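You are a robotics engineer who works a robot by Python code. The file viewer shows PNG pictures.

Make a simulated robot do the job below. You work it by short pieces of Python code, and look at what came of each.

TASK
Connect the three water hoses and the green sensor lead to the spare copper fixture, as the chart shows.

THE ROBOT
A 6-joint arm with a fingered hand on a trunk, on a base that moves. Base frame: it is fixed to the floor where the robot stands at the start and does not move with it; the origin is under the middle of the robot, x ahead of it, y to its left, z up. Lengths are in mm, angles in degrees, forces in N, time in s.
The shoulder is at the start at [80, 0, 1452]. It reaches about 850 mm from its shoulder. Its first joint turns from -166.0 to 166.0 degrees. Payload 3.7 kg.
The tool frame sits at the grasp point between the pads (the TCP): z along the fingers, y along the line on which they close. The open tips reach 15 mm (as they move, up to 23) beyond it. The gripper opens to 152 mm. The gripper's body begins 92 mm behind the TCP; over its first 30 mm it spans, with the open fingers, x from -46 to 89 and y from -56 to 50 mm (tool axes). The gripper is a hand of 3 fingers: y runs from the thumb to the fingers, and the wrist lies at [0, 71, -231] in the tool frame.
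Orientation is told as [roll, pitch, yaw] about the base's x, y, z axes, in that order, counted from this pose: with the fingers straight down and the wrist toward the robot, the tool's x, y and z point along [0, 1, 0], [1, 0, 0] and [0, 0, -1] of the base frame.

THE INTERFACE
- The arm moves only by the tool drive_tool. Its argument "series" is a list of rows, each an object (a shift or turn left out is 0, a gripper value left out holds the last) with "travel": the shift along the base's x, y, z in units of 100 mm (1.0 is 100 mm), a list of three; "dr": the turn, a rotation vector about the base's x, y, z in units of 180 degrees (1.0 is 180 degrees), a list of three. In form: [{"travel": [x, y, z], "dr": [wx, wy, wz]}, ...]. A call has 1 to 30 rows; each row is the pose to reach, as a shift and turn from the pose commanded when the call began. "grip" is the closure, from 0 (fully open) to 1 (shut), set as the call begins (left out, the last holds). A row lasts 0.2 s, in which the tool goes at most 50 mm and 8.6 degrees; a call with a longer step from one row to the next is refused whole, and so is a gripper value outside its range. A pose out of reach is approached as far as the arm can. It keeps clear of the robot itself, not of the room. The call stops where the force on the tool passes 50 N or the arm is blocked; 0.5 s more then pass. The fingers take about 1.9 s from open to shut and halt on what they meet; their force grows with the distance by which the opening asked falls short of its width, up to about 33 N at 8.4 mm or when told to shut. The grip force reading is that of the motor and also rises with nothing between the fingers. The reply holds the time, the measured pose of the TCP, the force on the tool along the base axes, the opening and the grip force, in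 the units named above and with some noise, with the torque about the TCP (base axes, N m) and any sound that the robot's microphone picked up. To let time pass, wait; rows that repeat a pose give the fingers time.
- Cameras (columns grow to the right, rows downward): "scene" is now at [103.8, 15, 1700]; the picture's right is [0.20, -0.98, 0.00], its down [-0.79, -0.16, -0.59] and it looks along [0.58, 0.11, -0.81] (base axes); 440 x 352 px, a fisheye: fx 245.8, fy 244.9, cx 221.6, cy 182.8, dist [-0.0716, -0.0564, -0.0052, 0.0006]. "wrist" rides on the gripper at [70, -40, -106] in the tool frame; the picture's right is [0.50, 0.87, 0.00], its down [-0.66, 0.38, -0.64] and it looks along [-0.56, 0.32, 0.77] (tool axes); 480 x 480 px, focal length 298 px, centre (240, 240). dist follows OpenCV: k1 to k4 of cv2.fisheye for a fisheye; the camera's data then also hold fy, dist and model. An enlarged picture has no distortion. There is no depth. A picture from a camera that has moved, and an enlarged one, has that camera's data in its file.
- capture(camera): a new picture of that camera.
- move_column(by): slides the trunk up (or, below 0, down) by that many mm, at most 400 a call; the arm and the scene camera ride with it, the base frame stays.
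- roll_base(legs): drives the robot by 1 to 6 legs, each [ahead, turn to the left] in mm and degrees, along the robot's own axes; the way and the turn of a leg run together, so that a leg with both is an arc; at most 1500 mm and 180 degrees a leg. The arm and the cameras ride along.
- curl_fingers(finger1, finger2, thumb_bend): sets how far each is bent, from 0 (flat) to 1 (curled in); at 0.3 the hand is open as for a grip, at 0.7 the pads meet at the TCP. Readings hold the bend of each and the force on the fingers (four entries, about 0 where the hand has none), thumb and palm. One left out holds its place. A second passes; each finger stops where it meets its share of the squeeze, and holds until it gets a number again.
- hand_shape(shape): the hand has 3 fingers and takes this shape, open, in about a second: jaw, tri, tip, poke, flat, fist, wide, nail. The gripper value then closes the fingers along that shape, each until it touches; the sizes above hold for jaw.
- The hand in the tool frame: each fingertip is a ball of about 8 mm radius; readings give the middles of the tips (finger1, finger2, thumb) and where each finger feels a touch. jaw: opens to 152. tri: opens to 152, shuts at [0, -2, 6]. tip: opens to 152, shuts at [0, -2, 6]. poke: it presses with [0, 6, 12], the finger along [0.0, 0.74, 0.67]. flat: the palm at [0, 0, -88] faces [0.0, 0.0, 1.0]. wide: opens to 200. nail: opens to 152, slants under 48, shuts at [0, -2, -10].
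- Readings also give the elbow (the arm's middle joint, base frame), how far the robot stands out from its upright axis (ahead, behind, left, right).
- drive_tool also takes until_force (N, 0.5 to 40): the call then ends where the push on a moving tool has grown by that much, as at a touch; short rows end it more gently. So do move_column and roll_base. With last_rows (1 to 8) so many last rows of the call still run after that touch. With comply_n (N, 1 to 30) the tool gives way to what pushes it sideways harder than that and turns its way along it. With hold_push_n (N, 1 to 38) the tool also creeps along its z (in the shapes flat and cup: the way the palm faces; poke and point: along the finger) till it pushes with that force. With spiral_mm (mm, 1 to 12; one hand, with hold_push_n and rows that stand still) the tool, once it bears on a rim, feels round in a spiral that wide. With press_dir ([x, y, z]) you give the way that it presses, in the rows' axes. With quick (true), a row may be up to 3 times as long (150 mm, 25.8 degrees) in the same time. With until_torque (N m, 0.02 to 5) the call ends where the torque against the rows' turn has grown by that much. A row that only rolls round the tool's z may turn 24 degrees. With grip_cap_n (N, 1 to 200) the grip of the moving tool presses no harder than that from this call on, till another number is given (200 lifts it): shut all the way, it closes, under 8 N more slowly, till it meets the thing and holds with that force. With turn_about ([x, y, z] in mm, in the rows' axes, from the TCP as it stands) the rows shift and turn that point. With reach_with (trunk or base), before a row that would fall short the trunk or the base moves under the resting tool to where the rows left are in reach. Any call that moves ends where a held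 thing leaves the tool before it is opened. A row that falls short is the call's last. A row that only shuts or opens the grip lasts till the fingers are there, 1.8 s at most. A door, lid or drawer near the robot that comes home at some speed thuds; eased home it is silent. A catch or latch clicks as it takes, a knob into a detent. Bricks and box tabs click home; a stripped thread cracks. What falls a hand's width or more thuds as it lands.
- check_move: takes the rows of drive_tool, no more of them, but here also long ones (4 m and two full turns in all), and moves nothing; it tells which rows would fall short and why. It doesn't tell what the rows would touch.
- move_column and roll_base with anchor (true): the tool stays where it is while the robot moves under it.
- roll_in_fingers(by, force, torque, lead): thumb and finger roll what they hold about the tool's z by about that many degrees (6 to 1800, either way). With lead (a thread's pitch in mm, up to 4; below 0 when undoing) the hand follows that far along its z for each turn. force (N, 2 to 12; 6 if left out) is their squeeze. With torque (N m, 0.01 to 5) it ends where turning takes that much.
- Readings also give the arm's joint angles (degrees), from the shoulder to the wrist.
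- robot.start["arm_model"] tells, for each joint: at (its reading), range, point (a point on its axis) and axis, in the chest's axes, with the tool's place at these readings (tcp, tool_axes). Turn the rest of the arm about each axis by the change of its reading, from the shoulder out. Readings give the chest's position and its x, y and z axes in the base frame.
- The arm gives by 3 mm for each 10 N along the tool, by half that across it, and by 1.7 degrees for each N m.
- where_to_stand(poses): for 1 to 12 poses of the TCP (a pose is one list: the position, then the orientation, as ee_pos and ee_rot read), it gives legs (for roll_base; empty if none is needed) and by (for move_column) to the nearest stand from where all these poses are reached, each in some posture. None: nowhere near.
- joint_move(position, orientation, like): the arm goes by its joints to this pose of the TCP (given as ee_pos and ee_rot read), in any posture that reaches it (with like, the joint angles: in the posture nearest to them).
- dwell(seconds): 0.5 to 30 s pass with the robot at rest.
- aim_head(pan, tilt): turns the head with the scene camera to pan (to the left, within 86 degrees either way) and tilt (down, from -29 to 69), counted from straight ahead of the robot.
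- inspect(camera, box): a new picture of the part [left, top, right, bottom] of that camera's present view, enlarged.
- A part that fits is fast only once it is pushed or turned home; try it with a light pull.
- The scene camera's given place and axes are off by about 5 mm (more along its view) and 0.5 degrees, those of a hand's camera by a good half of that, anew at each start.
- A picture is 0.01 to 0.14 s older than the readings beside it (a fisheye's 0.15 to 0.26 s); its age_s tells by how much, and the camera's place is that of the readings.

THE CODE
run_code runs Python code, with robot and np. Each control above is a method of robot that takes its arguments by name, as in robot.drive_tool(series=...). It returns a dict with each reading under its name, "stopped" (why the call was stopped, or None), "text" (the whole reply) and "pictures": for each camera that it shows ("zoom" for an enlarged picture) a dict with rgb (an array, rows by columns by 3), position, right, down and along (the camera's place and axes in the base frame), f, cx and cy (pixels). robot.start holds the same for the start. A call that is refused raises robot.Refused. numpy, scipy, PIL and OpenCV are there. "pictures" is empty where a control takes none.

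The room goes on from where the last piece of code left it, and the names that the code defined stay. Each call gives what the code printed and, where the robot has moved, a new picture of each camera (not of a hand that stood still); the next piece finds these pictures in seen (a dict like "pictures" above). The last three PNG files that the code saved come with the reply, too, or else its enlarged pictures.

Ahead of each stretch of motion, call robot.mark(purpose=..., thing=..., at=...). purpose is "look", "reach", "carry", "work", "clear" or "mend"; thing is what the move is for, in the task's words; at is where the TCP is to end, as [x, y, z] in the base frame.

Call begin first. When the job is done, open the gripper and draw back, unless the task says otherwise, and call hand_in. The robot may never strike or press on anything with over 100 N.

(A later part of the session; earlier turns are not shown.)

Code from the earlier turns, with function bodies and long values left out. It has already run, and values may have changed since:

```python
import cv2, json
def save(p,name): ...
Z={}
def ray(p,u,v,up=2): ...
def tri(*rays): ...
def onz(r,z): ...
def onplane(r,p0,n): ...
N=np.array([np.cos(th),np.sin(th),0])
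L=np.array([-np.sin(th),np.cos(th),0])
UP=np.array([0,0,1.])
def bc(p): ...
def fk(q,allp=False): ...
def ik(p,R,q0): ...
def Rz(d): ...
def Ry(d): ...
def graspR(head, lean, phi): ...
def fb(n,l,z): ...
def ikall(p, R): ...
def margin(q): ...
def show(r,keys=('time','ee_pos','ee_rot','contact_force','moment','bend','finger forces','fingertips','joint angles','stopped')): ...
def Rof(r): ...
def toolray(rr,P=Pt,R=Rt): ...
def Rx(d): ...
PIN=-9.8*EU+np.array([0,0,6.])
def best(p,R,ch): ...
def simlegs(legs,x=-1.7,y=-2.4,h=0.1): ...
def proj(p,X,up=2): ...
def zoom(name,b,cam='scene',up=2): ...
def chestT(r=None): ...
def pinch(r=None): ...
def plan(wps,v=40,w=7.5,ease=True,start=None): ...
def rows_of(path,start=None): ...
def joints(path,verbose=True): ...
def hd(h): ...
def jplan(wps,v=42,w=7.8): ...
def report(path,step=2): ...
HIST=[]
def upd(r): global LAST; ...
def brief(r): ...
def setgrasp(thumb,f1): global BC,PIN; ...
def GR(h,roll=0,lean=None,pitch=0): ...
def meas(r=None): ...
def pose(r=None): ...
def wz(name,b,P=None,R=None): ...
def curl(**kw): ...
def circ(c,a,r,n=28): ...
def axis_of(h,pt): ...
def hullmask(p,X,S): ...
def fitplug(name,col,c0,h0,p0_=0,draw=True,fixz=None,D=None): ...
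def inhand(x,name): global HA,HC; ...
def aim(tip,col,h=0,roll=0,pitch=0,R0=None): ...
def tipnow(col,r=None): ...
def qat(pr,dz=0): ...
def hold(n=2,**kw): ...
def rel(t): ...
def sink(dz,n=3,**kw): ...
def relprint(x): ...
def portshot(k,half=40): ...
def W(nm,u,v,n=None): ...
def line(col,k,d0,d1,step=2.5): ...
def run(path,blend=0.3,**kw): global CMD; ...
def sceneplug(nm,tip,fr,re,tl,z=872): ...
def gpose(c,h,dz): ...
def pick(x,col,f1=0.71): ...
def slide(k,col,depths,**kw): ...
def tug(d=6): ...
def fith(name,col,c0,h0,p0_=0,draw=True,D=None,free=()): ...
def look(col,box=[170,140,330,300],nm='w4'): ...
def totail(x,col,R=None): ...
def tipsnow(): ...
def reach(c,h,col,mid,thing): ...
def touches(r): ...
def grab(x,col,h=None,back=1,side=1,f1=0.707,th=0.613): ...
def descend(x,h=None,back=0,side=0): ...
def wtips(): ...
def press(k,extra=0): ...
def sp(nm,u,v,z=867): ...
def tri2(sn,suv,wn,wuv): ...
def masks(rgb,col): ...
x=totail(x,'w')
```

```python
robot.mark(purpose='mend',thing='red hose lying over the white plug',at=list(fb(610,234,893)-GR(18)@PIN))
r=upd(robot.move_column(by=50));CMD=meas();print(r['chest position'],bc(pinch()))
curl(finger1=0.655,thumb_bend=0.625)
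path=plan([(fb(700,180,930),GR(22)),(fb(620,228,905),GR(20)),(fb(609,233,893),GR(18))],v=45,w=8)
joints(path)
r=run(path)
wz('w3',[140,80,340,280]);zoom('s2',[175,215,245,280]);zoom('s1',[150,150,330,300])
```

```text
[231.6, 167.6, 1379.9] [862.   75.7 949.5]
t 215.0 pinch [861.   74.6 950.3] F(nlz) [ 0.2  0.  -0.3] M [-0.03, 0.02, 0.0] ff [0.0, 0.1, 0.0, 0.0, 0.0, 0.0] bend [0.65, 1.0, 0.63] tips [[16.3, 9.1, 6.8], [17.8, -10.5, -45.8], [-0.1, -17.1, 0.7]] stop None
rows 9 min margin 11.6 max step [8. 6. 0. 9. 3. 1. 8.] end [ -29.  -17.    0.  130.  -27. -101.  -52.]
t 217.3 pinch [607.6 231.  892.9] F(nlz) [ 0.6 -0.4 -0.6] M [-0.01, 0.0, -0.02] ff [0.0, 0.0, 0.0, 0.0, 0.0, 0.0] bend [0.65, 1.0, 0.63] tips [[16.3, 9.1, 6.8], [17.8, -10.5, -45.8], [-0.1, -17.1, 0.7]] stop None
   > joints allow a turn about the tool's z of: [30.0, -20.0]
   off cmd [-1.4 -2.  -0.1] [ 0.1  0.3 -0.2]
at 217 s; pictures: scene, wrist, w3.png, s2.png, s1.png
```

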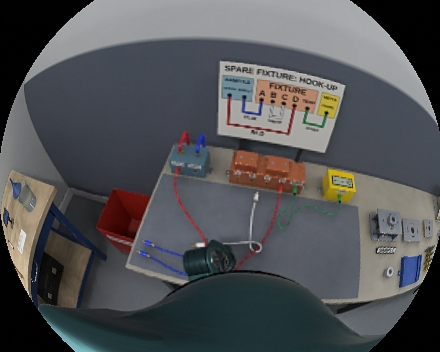

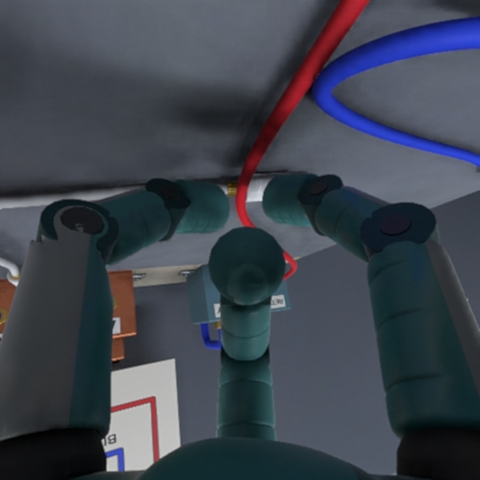

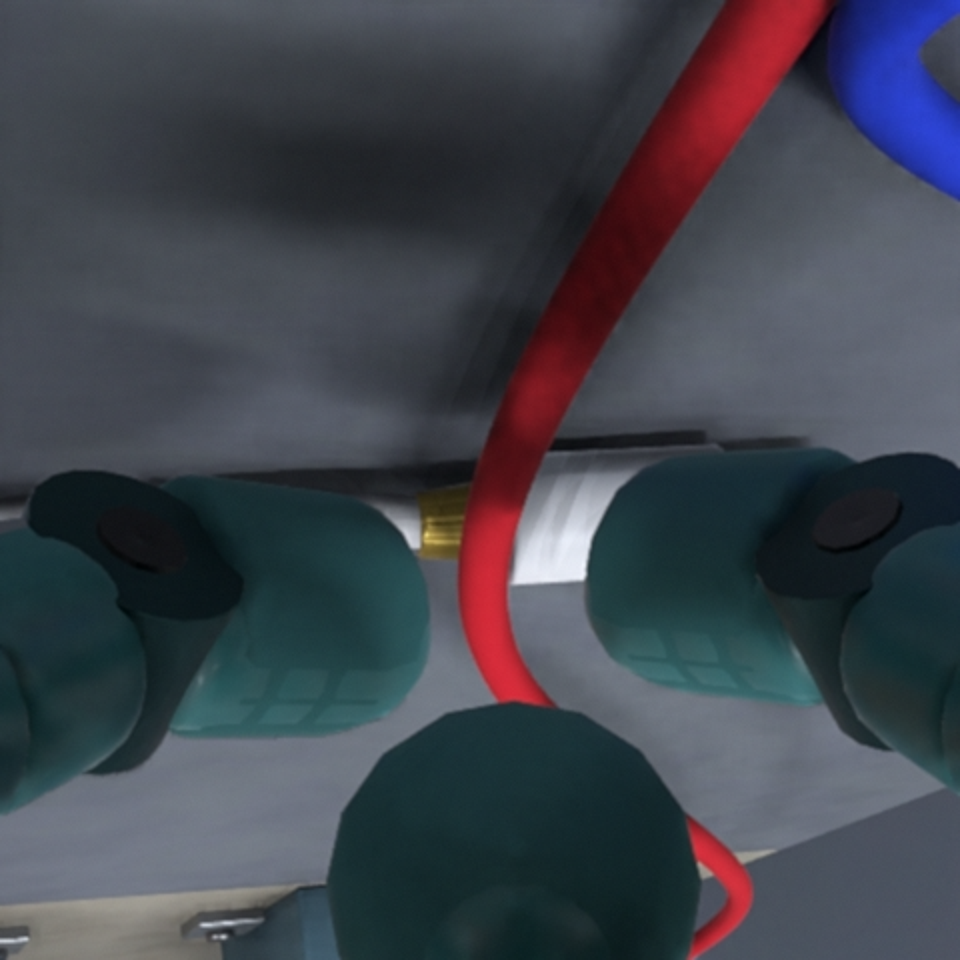

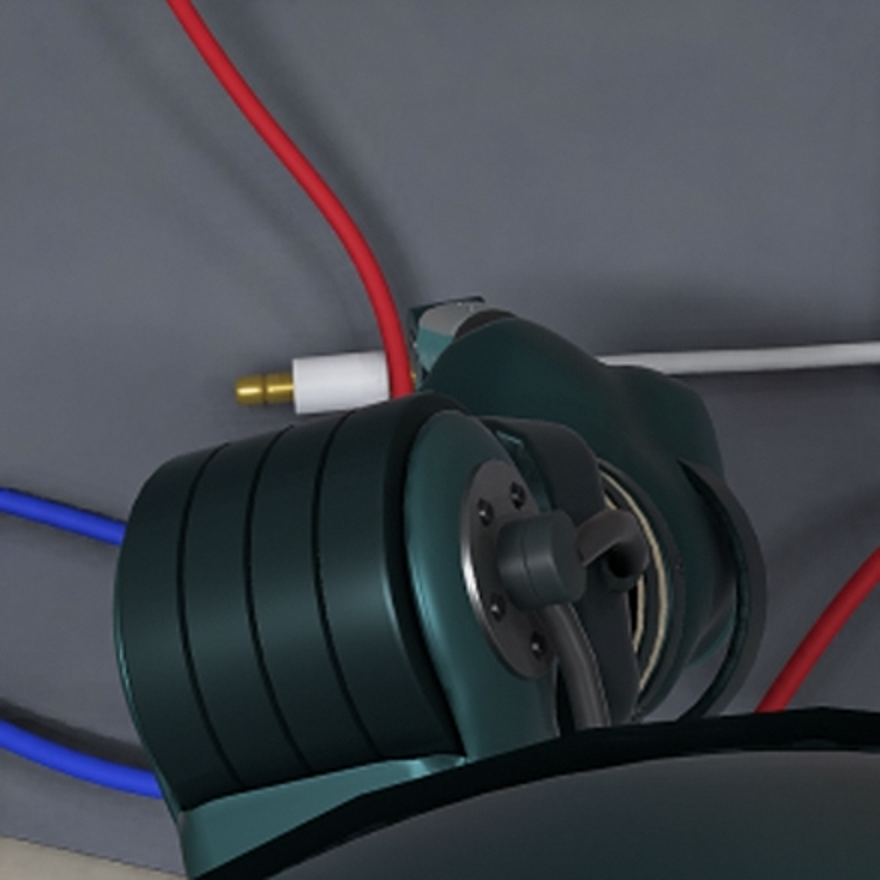

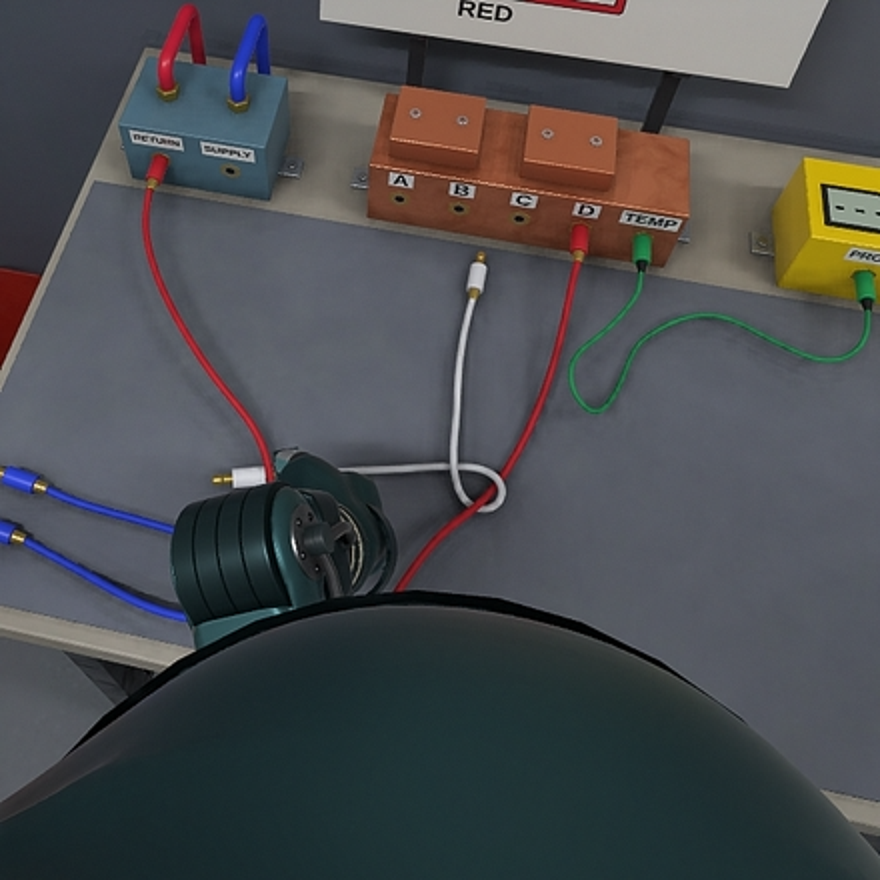

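```python
p=Z['w3'];rgb=cv2.resize(p['rgb'],(960,960),interpolation=cv2.INTER_CUBIC);b,_,_=masks(rgb,'r')
pts=[]
for v in range(40,680,40):
    u=np.nonzero(b[v,400:860])[0]+400
    if len(u): pts.append((u.mean(),v,len(u)))
pts=np.array(pts);sl=np.gradient(pts[:,0],pts[:,1])
for (u,v,w),s in zip(pts,sl):
    o,d=ray('w3',u,v);d=np.array(d)/np.linalg.norm(d);wp=w/np.sqrt(1+s*s);dist=6.4*p['f']*2/wp/(d@p['along'])**1.5
    print(round(u),v,round(wp,1),bc(o+d*dist).round(1),'| n=610:',bc(onplane((o,d),N*610,N)).round(1))
```

```text
758 40.0 90.1 [570.5 241.7 863.6] | n=610: [610.  280.3 821.1]
730 80.0 85.7 [575.4 242.7 863. ] | n=610: [610.  274.6 827.9]
702 120.0 83.6 [578.6 241.9 864.4] | n=610: [610.  269.4 834.3]
677 160.0 79.7 [583.8 242.8 864. ] | n=610: [610.  264.7 840.4]
650 200.0 75.7 [589.6 243.8 863.6] | n=610: [610.  260.  846.3]
626 240.0 73.3 [593.8 243.5 864.8] | n=610: [610.  255.7 851.9]
602 280.0 70.3 [599.3 244.  865.2] | n=610: [610.  251.7 857.2]
578 320.0 67.8 [604.5 244.1 866.2] | n=610: [610.  247.8 862.4]
556 360.0 66.7 [607.7 242.9 868.8] | n=610: [610.  244.4 867.3]
536 400.0 64.0 [613.8 243.7 869.7] | n=610: [610.  241.3 872. ]
520 440.0 60.6 [621.6 245.7 869.9] | n=610: [610.  238.8 876.6]
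502 480.0 57.3 [630.2 247.6 870.2] | n=610: [610. 236. 881.]
492 520.0 52.8 [643.1 252.5 868.9] | n=610: [610.  234.2 885.2]
484 560.0 51.7 [647.5 253.  872.3] | n=610: [610.  232.7 889.3]
482 600.0 47.9 [660.5 258.8 872.2] | n=610: [610.  231.9 893.3]
490 640.0 47.1 [664.  260.9 876.6] | n=610: [610.  232.  897.2]
at 217 s; pictures: none, as the robot has not moved
```

```python
MID=(np.array([10.4,5.8,6.4])+np.array([-0.2,-7.3,2.4]))/2
Rr=GR(17,-4);Pt=fb(610,236,878.8)-Rr@MID
print(bc(Pt+Rr@PIN))
r=run(plan([(Pt+Rr@PIN+UP*7,Rr),(Pt+Rr@PIN,Rr)],v=4,w=3,ease=False),until_force=2)
r=curl(finger1=0.73,thumb_bend=0.69);wtips()
wz('w4',[170,120,330,280])
```

```text
[607.7 232.4 876.6]
t 218.7 pinch [606.9 232.6 875.6] F(nlz) [ 0.7 -0.4  1.1] M [0.0, -0.04, 0.0] ff [0.1, 0.0, 0.1, 0.1, 0.0, 0.0] bend [0.65, 1.0, 0.63] tips [[16.3, 9.1, 6.8], [17.8, -10.5, -45.8], [-0.1, -17.1, 0.7]] stop None
   > joints allow a turn about the tool's z of: [40.0, -30.0]
   off cmd [-0.8  0.2 -1. ] [-0.1  0.1  0.3]
t 219.7 pinch [606.8 232.4 875.9] F(nlz) [-0.3 -0.3  0.2] M [-0.01, 0.01, -0.01] ff [0.0, 0.0, 0.0, 0.1, 0.1, 0.1] bend [0.69, 1.0, 0.69] tips [[9.6, 5.0, 5.7], [17.8, -10.5, -45.8], [-0.8, -7.8, 2.7]] stop None
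world z: f1 877.0 th 879.7 [None, None, None]
at 220 s; pictures: scene, wrist, w4.png
```

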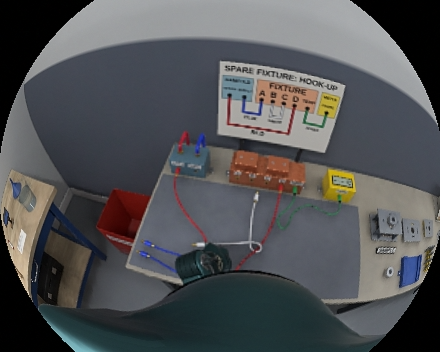

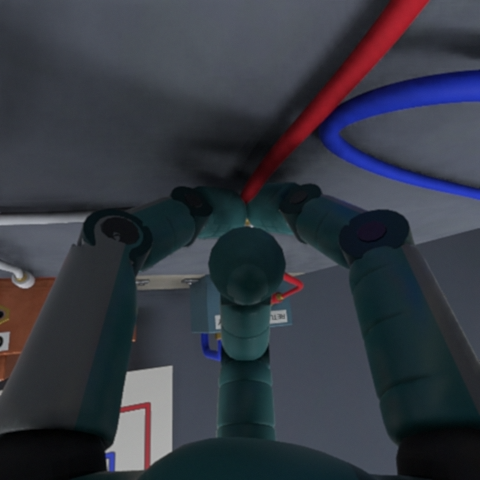

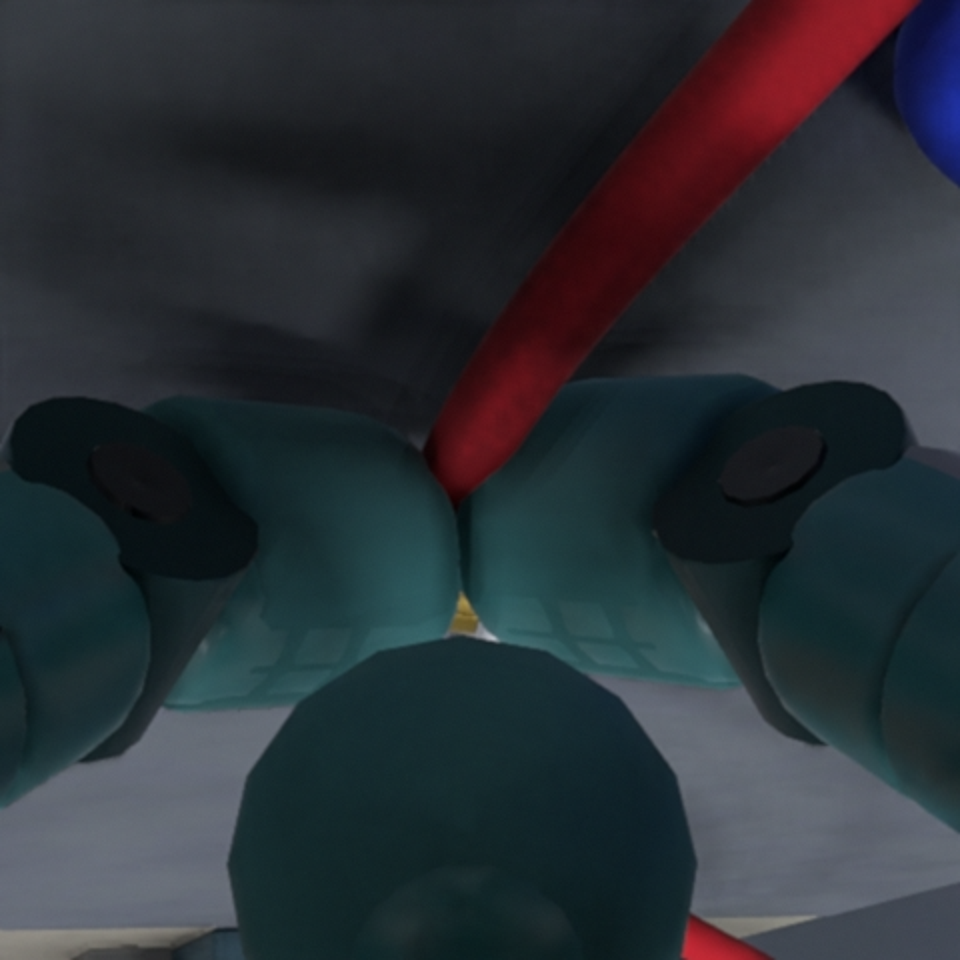

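```python
r=curl(finger1=0.74,thumb_bend=0.70);wtips()
wz('w4',[170,120,330,280])
```

```text
t 220.6 pinch [606.8 232.4 875.9] F(nlz) [-0.6 -0.3 -0.1] M [0.01, -0.02, -0.02] ff [0.1, 0.1, 0.1, 0.0, 0.0, 0.0] bend [0.69, 1.0, 0.7] tips [[9.6, 5.0, 5.7], [17.8, -10.5, -45.8], [-0.8, -7.8, 2.7]] stop None
world z: f1 877.0 th 879.7 [None, None, None]
at 221 s; pictures: scene, wrist, w4.png
```

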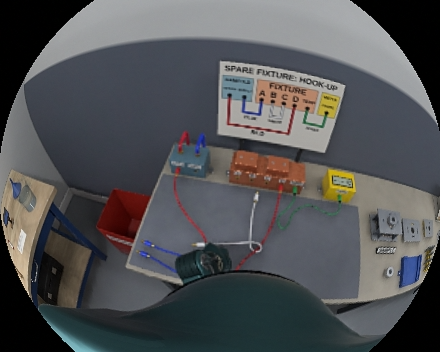

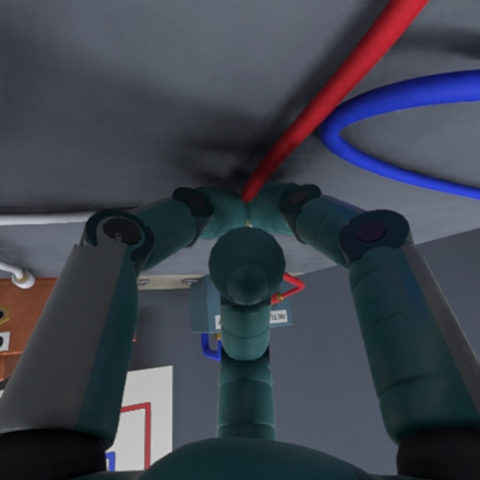

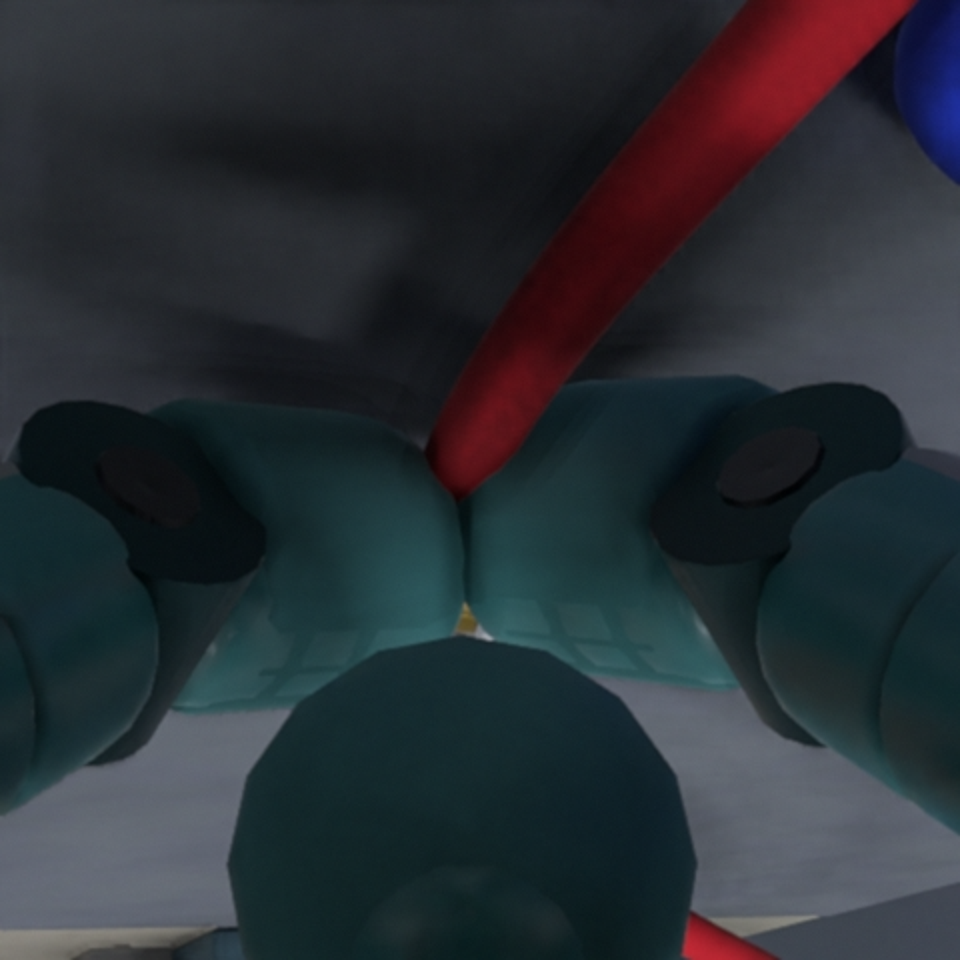

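```python
def cline(nm,col,v0,v1,u0,u1):
    rgb=cv2.resize(Z[nm]['rgb'],(960,960),interpolation=cv2.INTER_CUBIC);b,_,_=masks(rgb,col);o=[]
    for v in range(v0,v1,5):
        u=np.nonzero(b[v,u0:u1])[0]+u0
        if len(u)>20: o.append((u.mean(),v,len(u)))
    return np.array(o)
c4=cline('w4','r',10,445,400,960);c3=cline('w3','r',40,600,400,860)
for u,v,w in c3[::8]:
    o,d=ray('w3',u,v);d=np.array(d)/np.linalg.norm(d);best=None
    for t in np.arange(90,200,.25):
        X=o+d*t;uv,_=proj(Z['w4'],X);uu,vv=uv[0]
        if c4[0,1]<=vv<=c4[-1,1]:
            e=abs(np.interp(vv,c4[:,1],c4[:,0])-uu)
            if best is None or e<best[0]: best=(e,bc(X).round(1),round(uu),round(vv),round(w*t/Z['w3']['f']/2,1))
    print(v,best)
```

```text
40.0 (np.float64(11.311607017374058), array([600.4, 270.9, 831.4]), 836, 10, np.float64(13.6))
80.0 (np.float64(1.4731059645932874), array([618.1, 282.2, 819.6]), 802, 37, np.float64(14.5))
120.0 (np.float64(8.078791674924673), array([622.5, 280.4, 822.4]), 765, 84, np.float64(14.0))
160.0 (np.float64(16.36412278125067), array([626.7, 278.6, 825.3]), 729, 131, np.float64(13.3))
200.0 (np.float64(22.250277397241007), array([631.1, 276.6, 828.4]), 692, 178, np.float64(12.6))
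240.0 (np.float64(27.595234392753696), array([635.3, 274.7, 831.8]), 657, 226, np.float64(12.0))
280.0 (np.float64(33.47772962958379), array([639.5, 272.7, 835.3]), 624, 273, np.float64(11.5))
320.0 (np.float64(37.19140426127137), array([643.6, 270.6, 838.9]), 590, 321, np.float64(10.9))
360.0 (np.float64(40.03294546769848), array([647.5, 268.7, 842.8]), 560, 368, np.float64(10.5))
400.0 (np.float64(43.64169204418272), array([651.2, 266.8, 846.8]), 532, 416, np.float64(9.8))
440.0 None
480.0 None
520.0 None
560.0 None
at 221 s; pictures: none, as the robot has not moved
```

```python
curl(finger1=0.655,thumb_bend=0.635)
wz('w3',[170,120,330,280])
cc=cline('w3','r',100,620,350,900);print(cc[::8].round())
```

```text
t 221.5 pinch [606.9 232.5 875.8] F(nlz) [-0.1 -0.1 -0.3] M [0.02, 0.04, 0.0] ff [0.1, 0.0, 0.0, 0.1, 0.1, 0.0] bend [0.65, 1.0, 0.65] tips [[15.3, 9.1, 5.8], [17.8, -10.5, -45.8], [-0.3, -15.3, 1.3]] stop None
[[783. 100. 153.]
 [748. 140. 146.]
 [716. 180. 140.]
 [684. 220. 133.]
 [652. 260. 125.]
 [622. 300. 120.]
 [591. 340. 113.]
 [564. 380. 110.]
 [538. 420. 102.]
 [513. 460.  95.]
 [490. 500.  86.]
 [472. 540.  82.]
 [457. 580.  73.]]
at 222 s; pictures: scene, wrist, w3.png
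```

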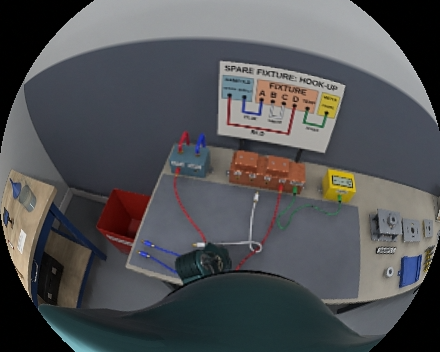

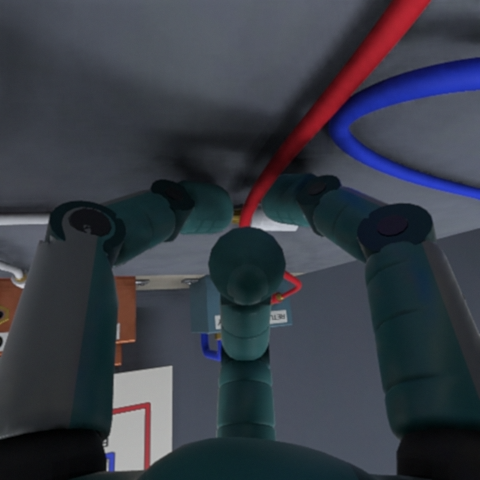

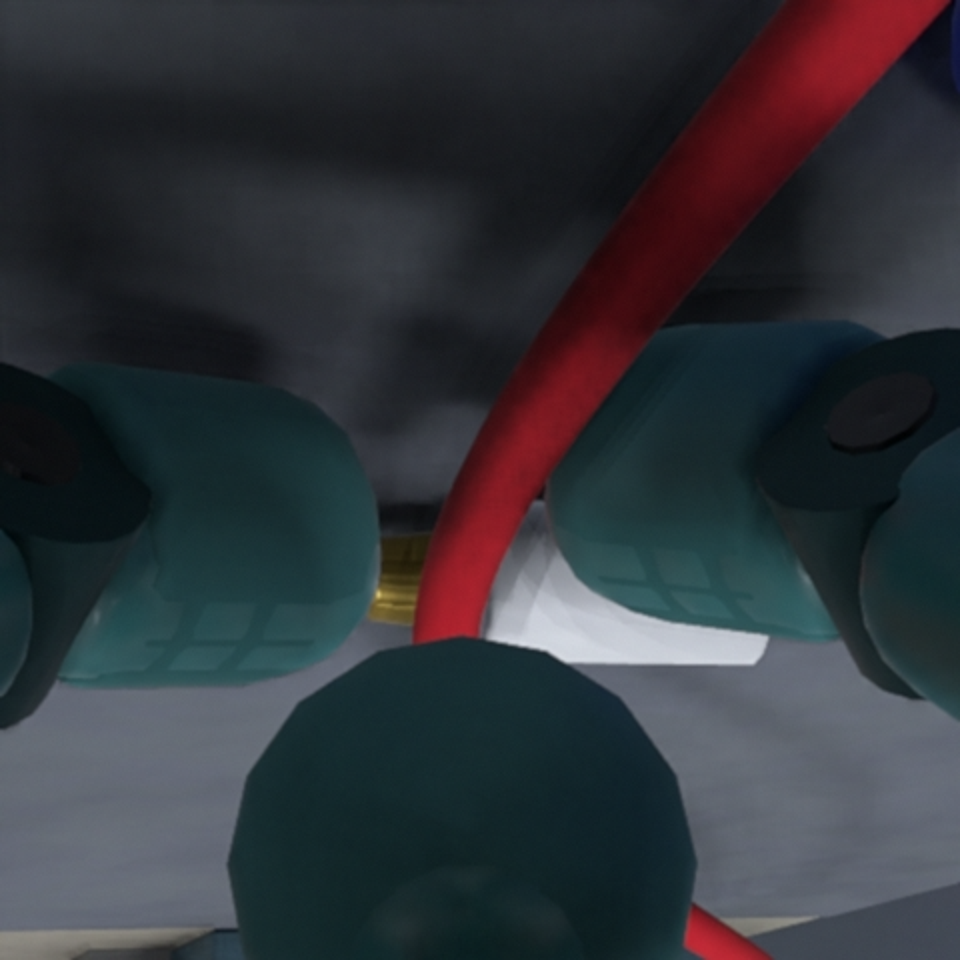

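```python
for r in HIST[-5:]+[HIST[57],HIST[28],HIST[52]]: print(r['time'],r['bend'],r['finger forces'],'grasp',r['grasp_force'],'width',r['gripper_width'])
```

```text
217.3 [0.65, 1.0, 0.63] [0.0, 0.0, 0.0, 0.0, 0.0, 0.0] grasp 0.1 width 16.2
218.7 [0.65, 1.0, 0.63] [0.1, 0.0, 0.1, 0.1, 0.0, 0.0] grasp 0.0 width 15.7
219.7 [0.69, 1.0, 0.69] [0.0, 0.0, 0.0, 0.1, 0.1, 0.1] grasp 0.1 width 0.9
220.6 [0.69, 1.0, 0.7] [0.1, 0.1, 0.1, 0.0, 0.0, 0.0] grasp 0.1 width 0.3
221.5 [0.65, 1.0, 0.65] [0.1, 0.0, 0.0, 0.1, 0.1, 0.0] grasp 0.1 width 13.9
97.1 [0.68, 1.0, 0.69] [9.9, 0.0, 0.0, 0.0, 12.3, 0.1] grasp 11.3 width 2.6
57.4 [0.68, 0.76, 0.66] [0.0, 0.0, 0.1, 0.1, 0.0, 0.0] grasp 0.1 width 6.5
91.2 [0.69, 1.0, 0.66] [0.3, 0.0, 0.0, 0.0, 0.1, 0.0] grasp 0.7 width 5.8
at 222 s; pictures: none, as the robot has not moved
```

```python
P,R=CMD
r=run([(P+hd(17)*d-UP*u+hd(107)*s,R) for d,u,s in ((3,.5,.2),(6,1.5,.4),(7,2.5,.5),(7,3.2,.5))],until_force=2)
r=curl(finger1=0.73,thumb_bend=0.69);wtips();print(r['grasp_force'],r['gripper_width'])
wz('w4',[170,120,330,280])
```

```text
t 222.5 pinch [614.8 235.6 873.8] F(nlz) [-0.4  0.6 -0.3] M [0.05, 0.01, 0.0] ff [0.1, 0.1, 0.1, 0.1, 0.0, 0.0] bend [0.65, 1.0, 0.65] tips [[15.3, 9.1, 5.8], [17.8, -10.5, -45.8], [-0.3, -15.3, 1.3]] stop None
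   > joints allow a turn about the tool's z of: [40.0, -40.0]
   off cmd [0.8 0.7 0.7] [-0.1  0.2  0.4]
t 223.4 pinch [614.6 235.4 874.2] F(nlz) [-0.1 -0.3  0.3] M [0.0, 0.03, 0.01] ff [0.0, 0.0, 0.1, 0.1, 0.0, 0.1] bend [0.68, 1.0, 0.69] tips [[9.7, 6.5, 6.5], [17.8, -10.5, -45.8], [0.4, -8.7, 3.4]] stop None
world z: f1 875.2 th 876.5 [None, None, None]
0.0 3.0
at 223 s; pictures: scene, wrist, w4.png
```

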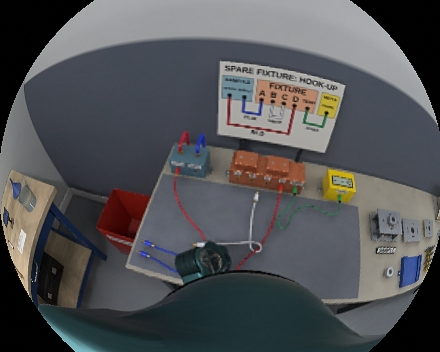

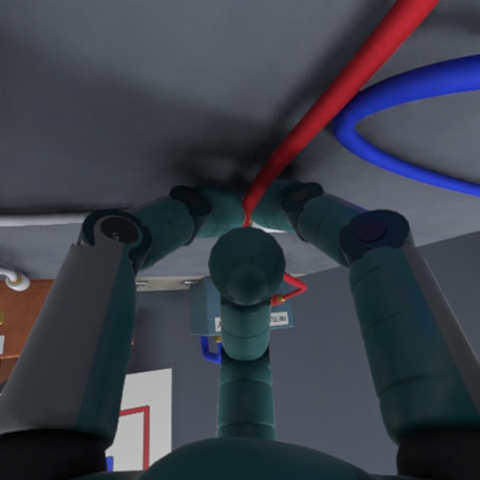

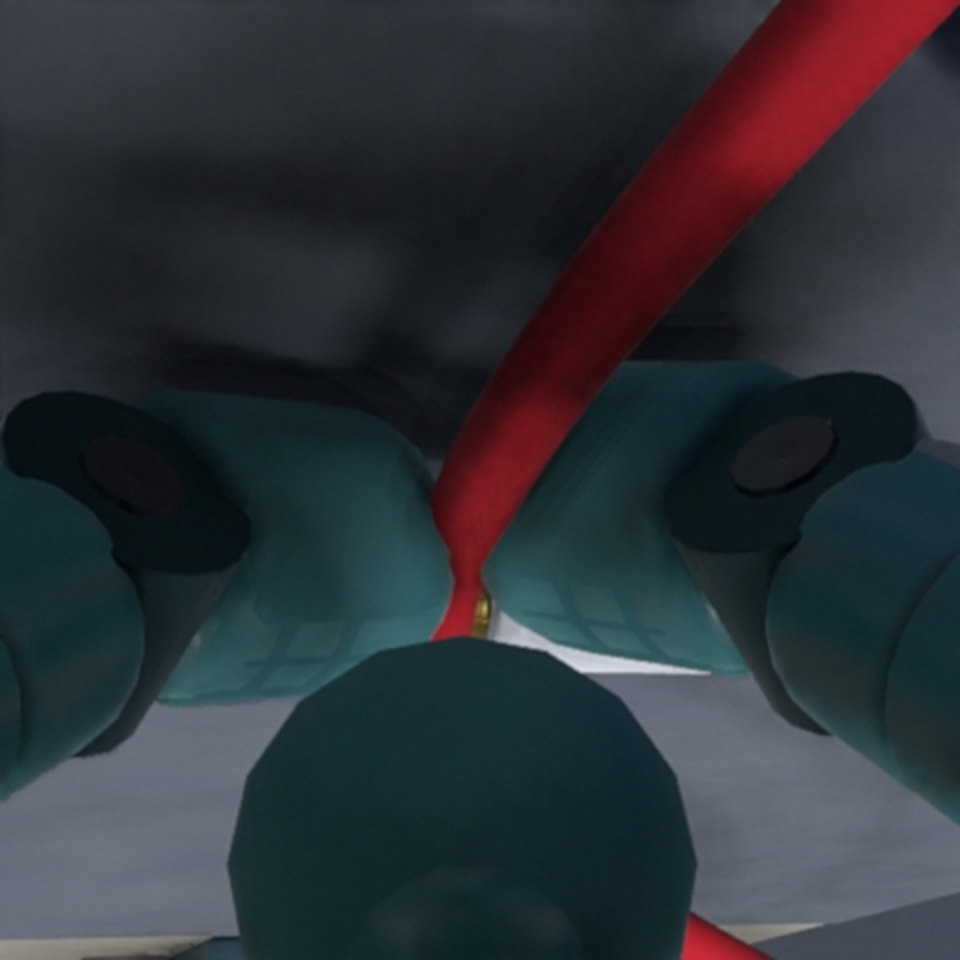

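```python
P,R=CMD;p=P+R@PIN
path=plan([(p+UP*8,R),(p+UP*24+L*10,GR(19,-4)),(p+UP*28+L*45+N*3,GR(24,-4)),(p+UP*22+L*72+N*6,GR(28,-4)),(p+UP*10+L*78+N*7,GR(28,-4))],v=14,w=4)
joints(path)
robot.mark(purpose='mend',thing='red hose lying over the white plug',at=list(path[-1][0]))
r=run(path);print(r['gripper_width'])
zoom('s2',[165,205,255,285])
```

```text
rows 9 min margin 9.1 max step [2. 1. 0. 2. 0. 2. 2.] end [ -43.   -8.    0.  120.  -32. -103.  -49.]
t 225.6 pinch [620.  312.7 884.8] F(nlz) [-0.3 -0.9 -1.3] M [-0.03, -0.02, 0.03] ff [0.0, 0.0, 0.0, 0.1, 0.0, 0.0] bend [0.68, 1.0, 0.69] tips [[9.7, 6.5, 6.5], [17.8, -10.5, -45.8], [-0.2, -8.4, 3.2]] stop None
   > joints allow a turn about the tool's z of: [30.0, -80.0]
   off cmd [-1.3 -0.5  1.5] [ 0.1 -0.2 -0.2]
3.0
at 226 s; pictures: scene, wrist, s2.png
```

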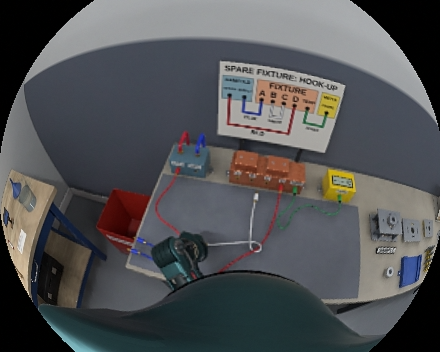

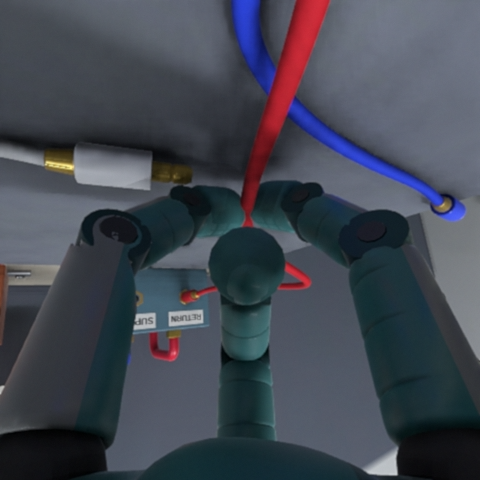

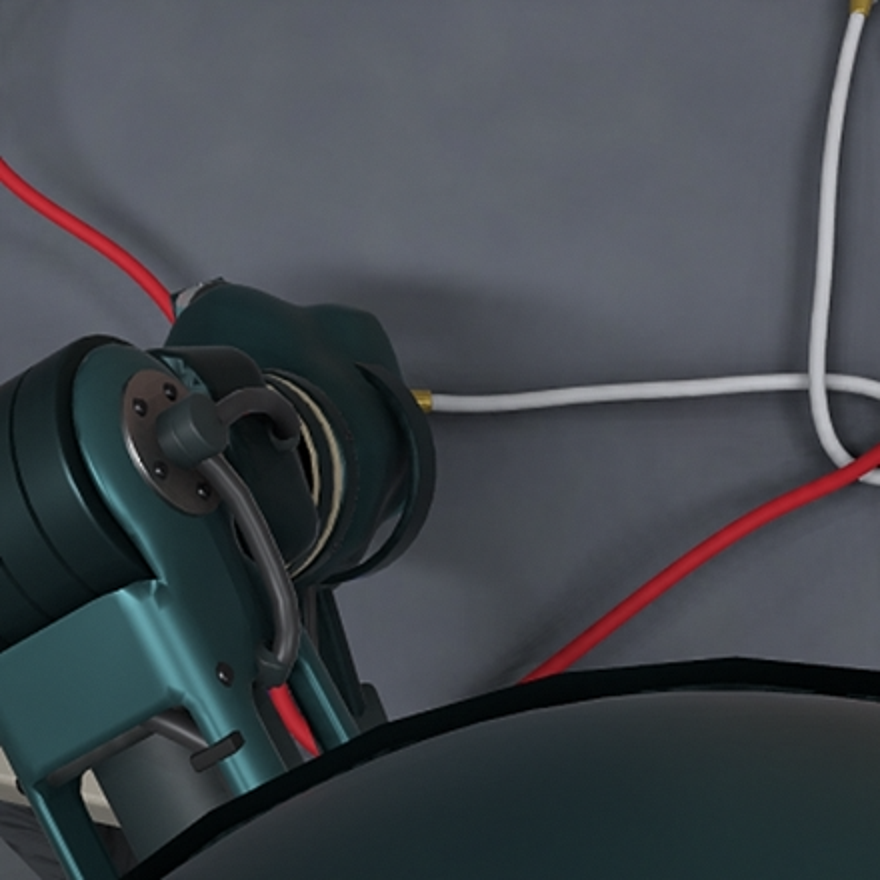

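```python
wz('w3',[30,90,210,270]);x1=fith('w3','w',fb(633,260,872),106)
curl(finger1=0.615,thumb_bend=0.66)
wz('w4',[100,60,340,300])
```

```text
fit centre [635.2 262.1 872.8] head 97.9 pitch -1.9 loss 29091 {}
t 226.5 pinch [620.  312.9 884.6] F(nlz) [-0.1 -0.  -0.1] M [-0.04, -0.01, -0.03] ff [0.0, 0.1, 0.0, 0.1, 0.0, 0.0] bend [0.61, 1.0, 0.67] tips [[20.9, 11.8, 7.2], [17.8, -10.5, -45.8], [-0.5, -10.0, 0.5]] stop None
at 227 s; pictures: scene, wrist, w3.png, w4.png
```

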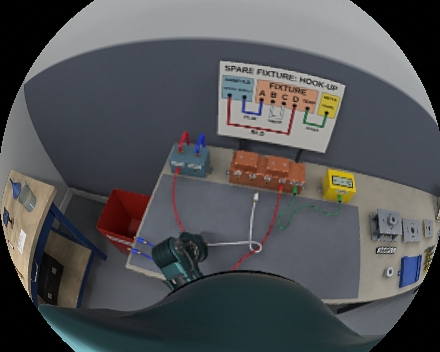

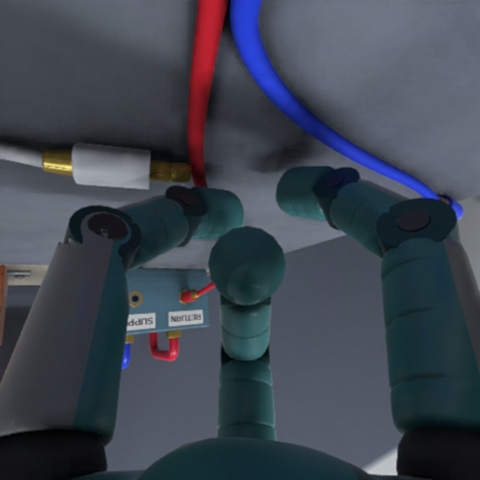

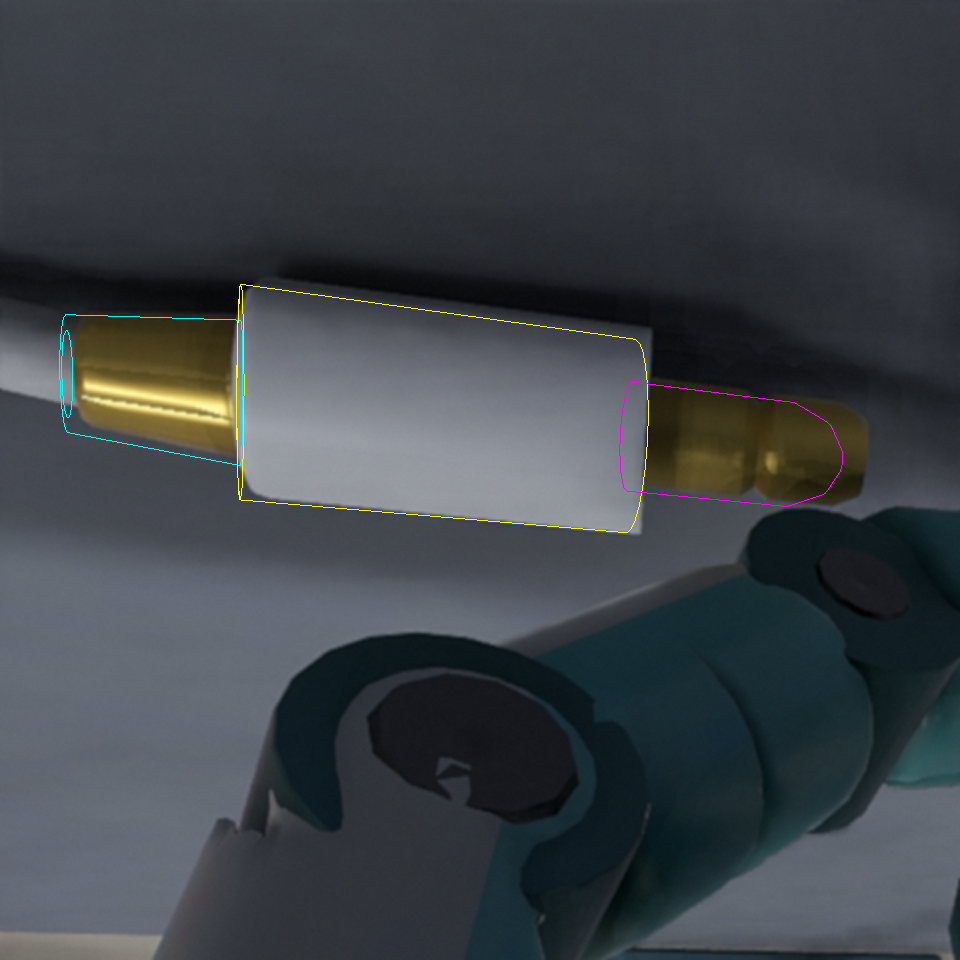

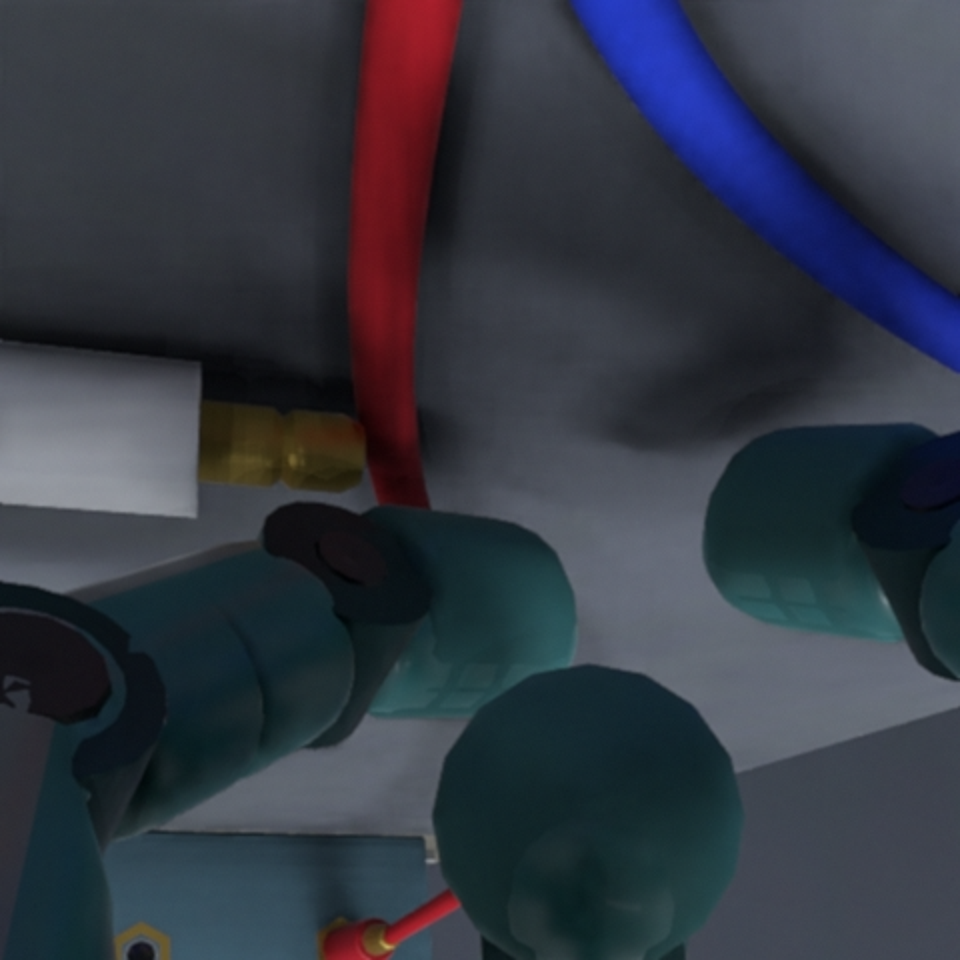

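```python
c=fb(632.5,260,872);h=106
P,R=CMD;p=P+R@PIN
path=plan([(p+UP*16,GR(32,-3)),(fb(628,285,908),GR(65)),(gpose(c,h,28)[0],GR(h-5)),gpose(c,h,16)],v=40,w=8)
joints(path)
robot.mark(purpose='reach',thing='white hose plug',at=list(path[-1][0]))
r=run(path)
curl(finger1=0.625,thumb_bend=0.595)
wz('w3',[170,100,330,260]);x=fith('w3','w',c,h);relprint(x)
zoom('s1',[170,170,310,290])
```

```text
rows 12 min margin 11.9 max step [ 6.  2.  0.  3.  6.  4. 11.] end [  -4.    3.    0.  109.   19.  -91. -152.]
t 229.4 pinch [634.7 254.2 889.1] F(nlz) [-0.3  0.9 -0.3] M [-0.01, -0.02, -0.01] ff [0.1, 0.1, 0.1, 0.1, 0.0, 0.0] bend [0.61, 1.0, 0.67] tips [[22.2, 12.3, 6.4], [17.8, -10.5, -45.8], [-0.5, -10.0, 0.5]] stop None
   > joints allow a turn about the tool's z of: [50.0, -20.0]
   off cmd [ 0.5 -1.6  0.2] [0.  0.3 0.1]
t 230.2 pinch [634.3 254.3 889.2] F(nlz) [-0.4 -0.   0.2] M [-0.02, 0.0, -0.02] ff [0.1, 0.0, 0.1, 0.0, 0.0, 0.1] bend [0.62, 1.0, 0.61] tips [[20.1, 11.9, 6.1], [17.8, -10.5, -45.8], [-0.1, -21.7, 0.1]] stop None
fit centre [634.8 261.7 873.5] head 108.1 pitch 2.7 loss 7123 {}
tips rel plug [array([-7.8, 23.5, 15.4]), array([-42.2,  -5.3,  48.2]), array([ -7.5, -16.1,  14.8])]
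at 230 s; pictures: scene, wrist, w3.png, s1.png
```

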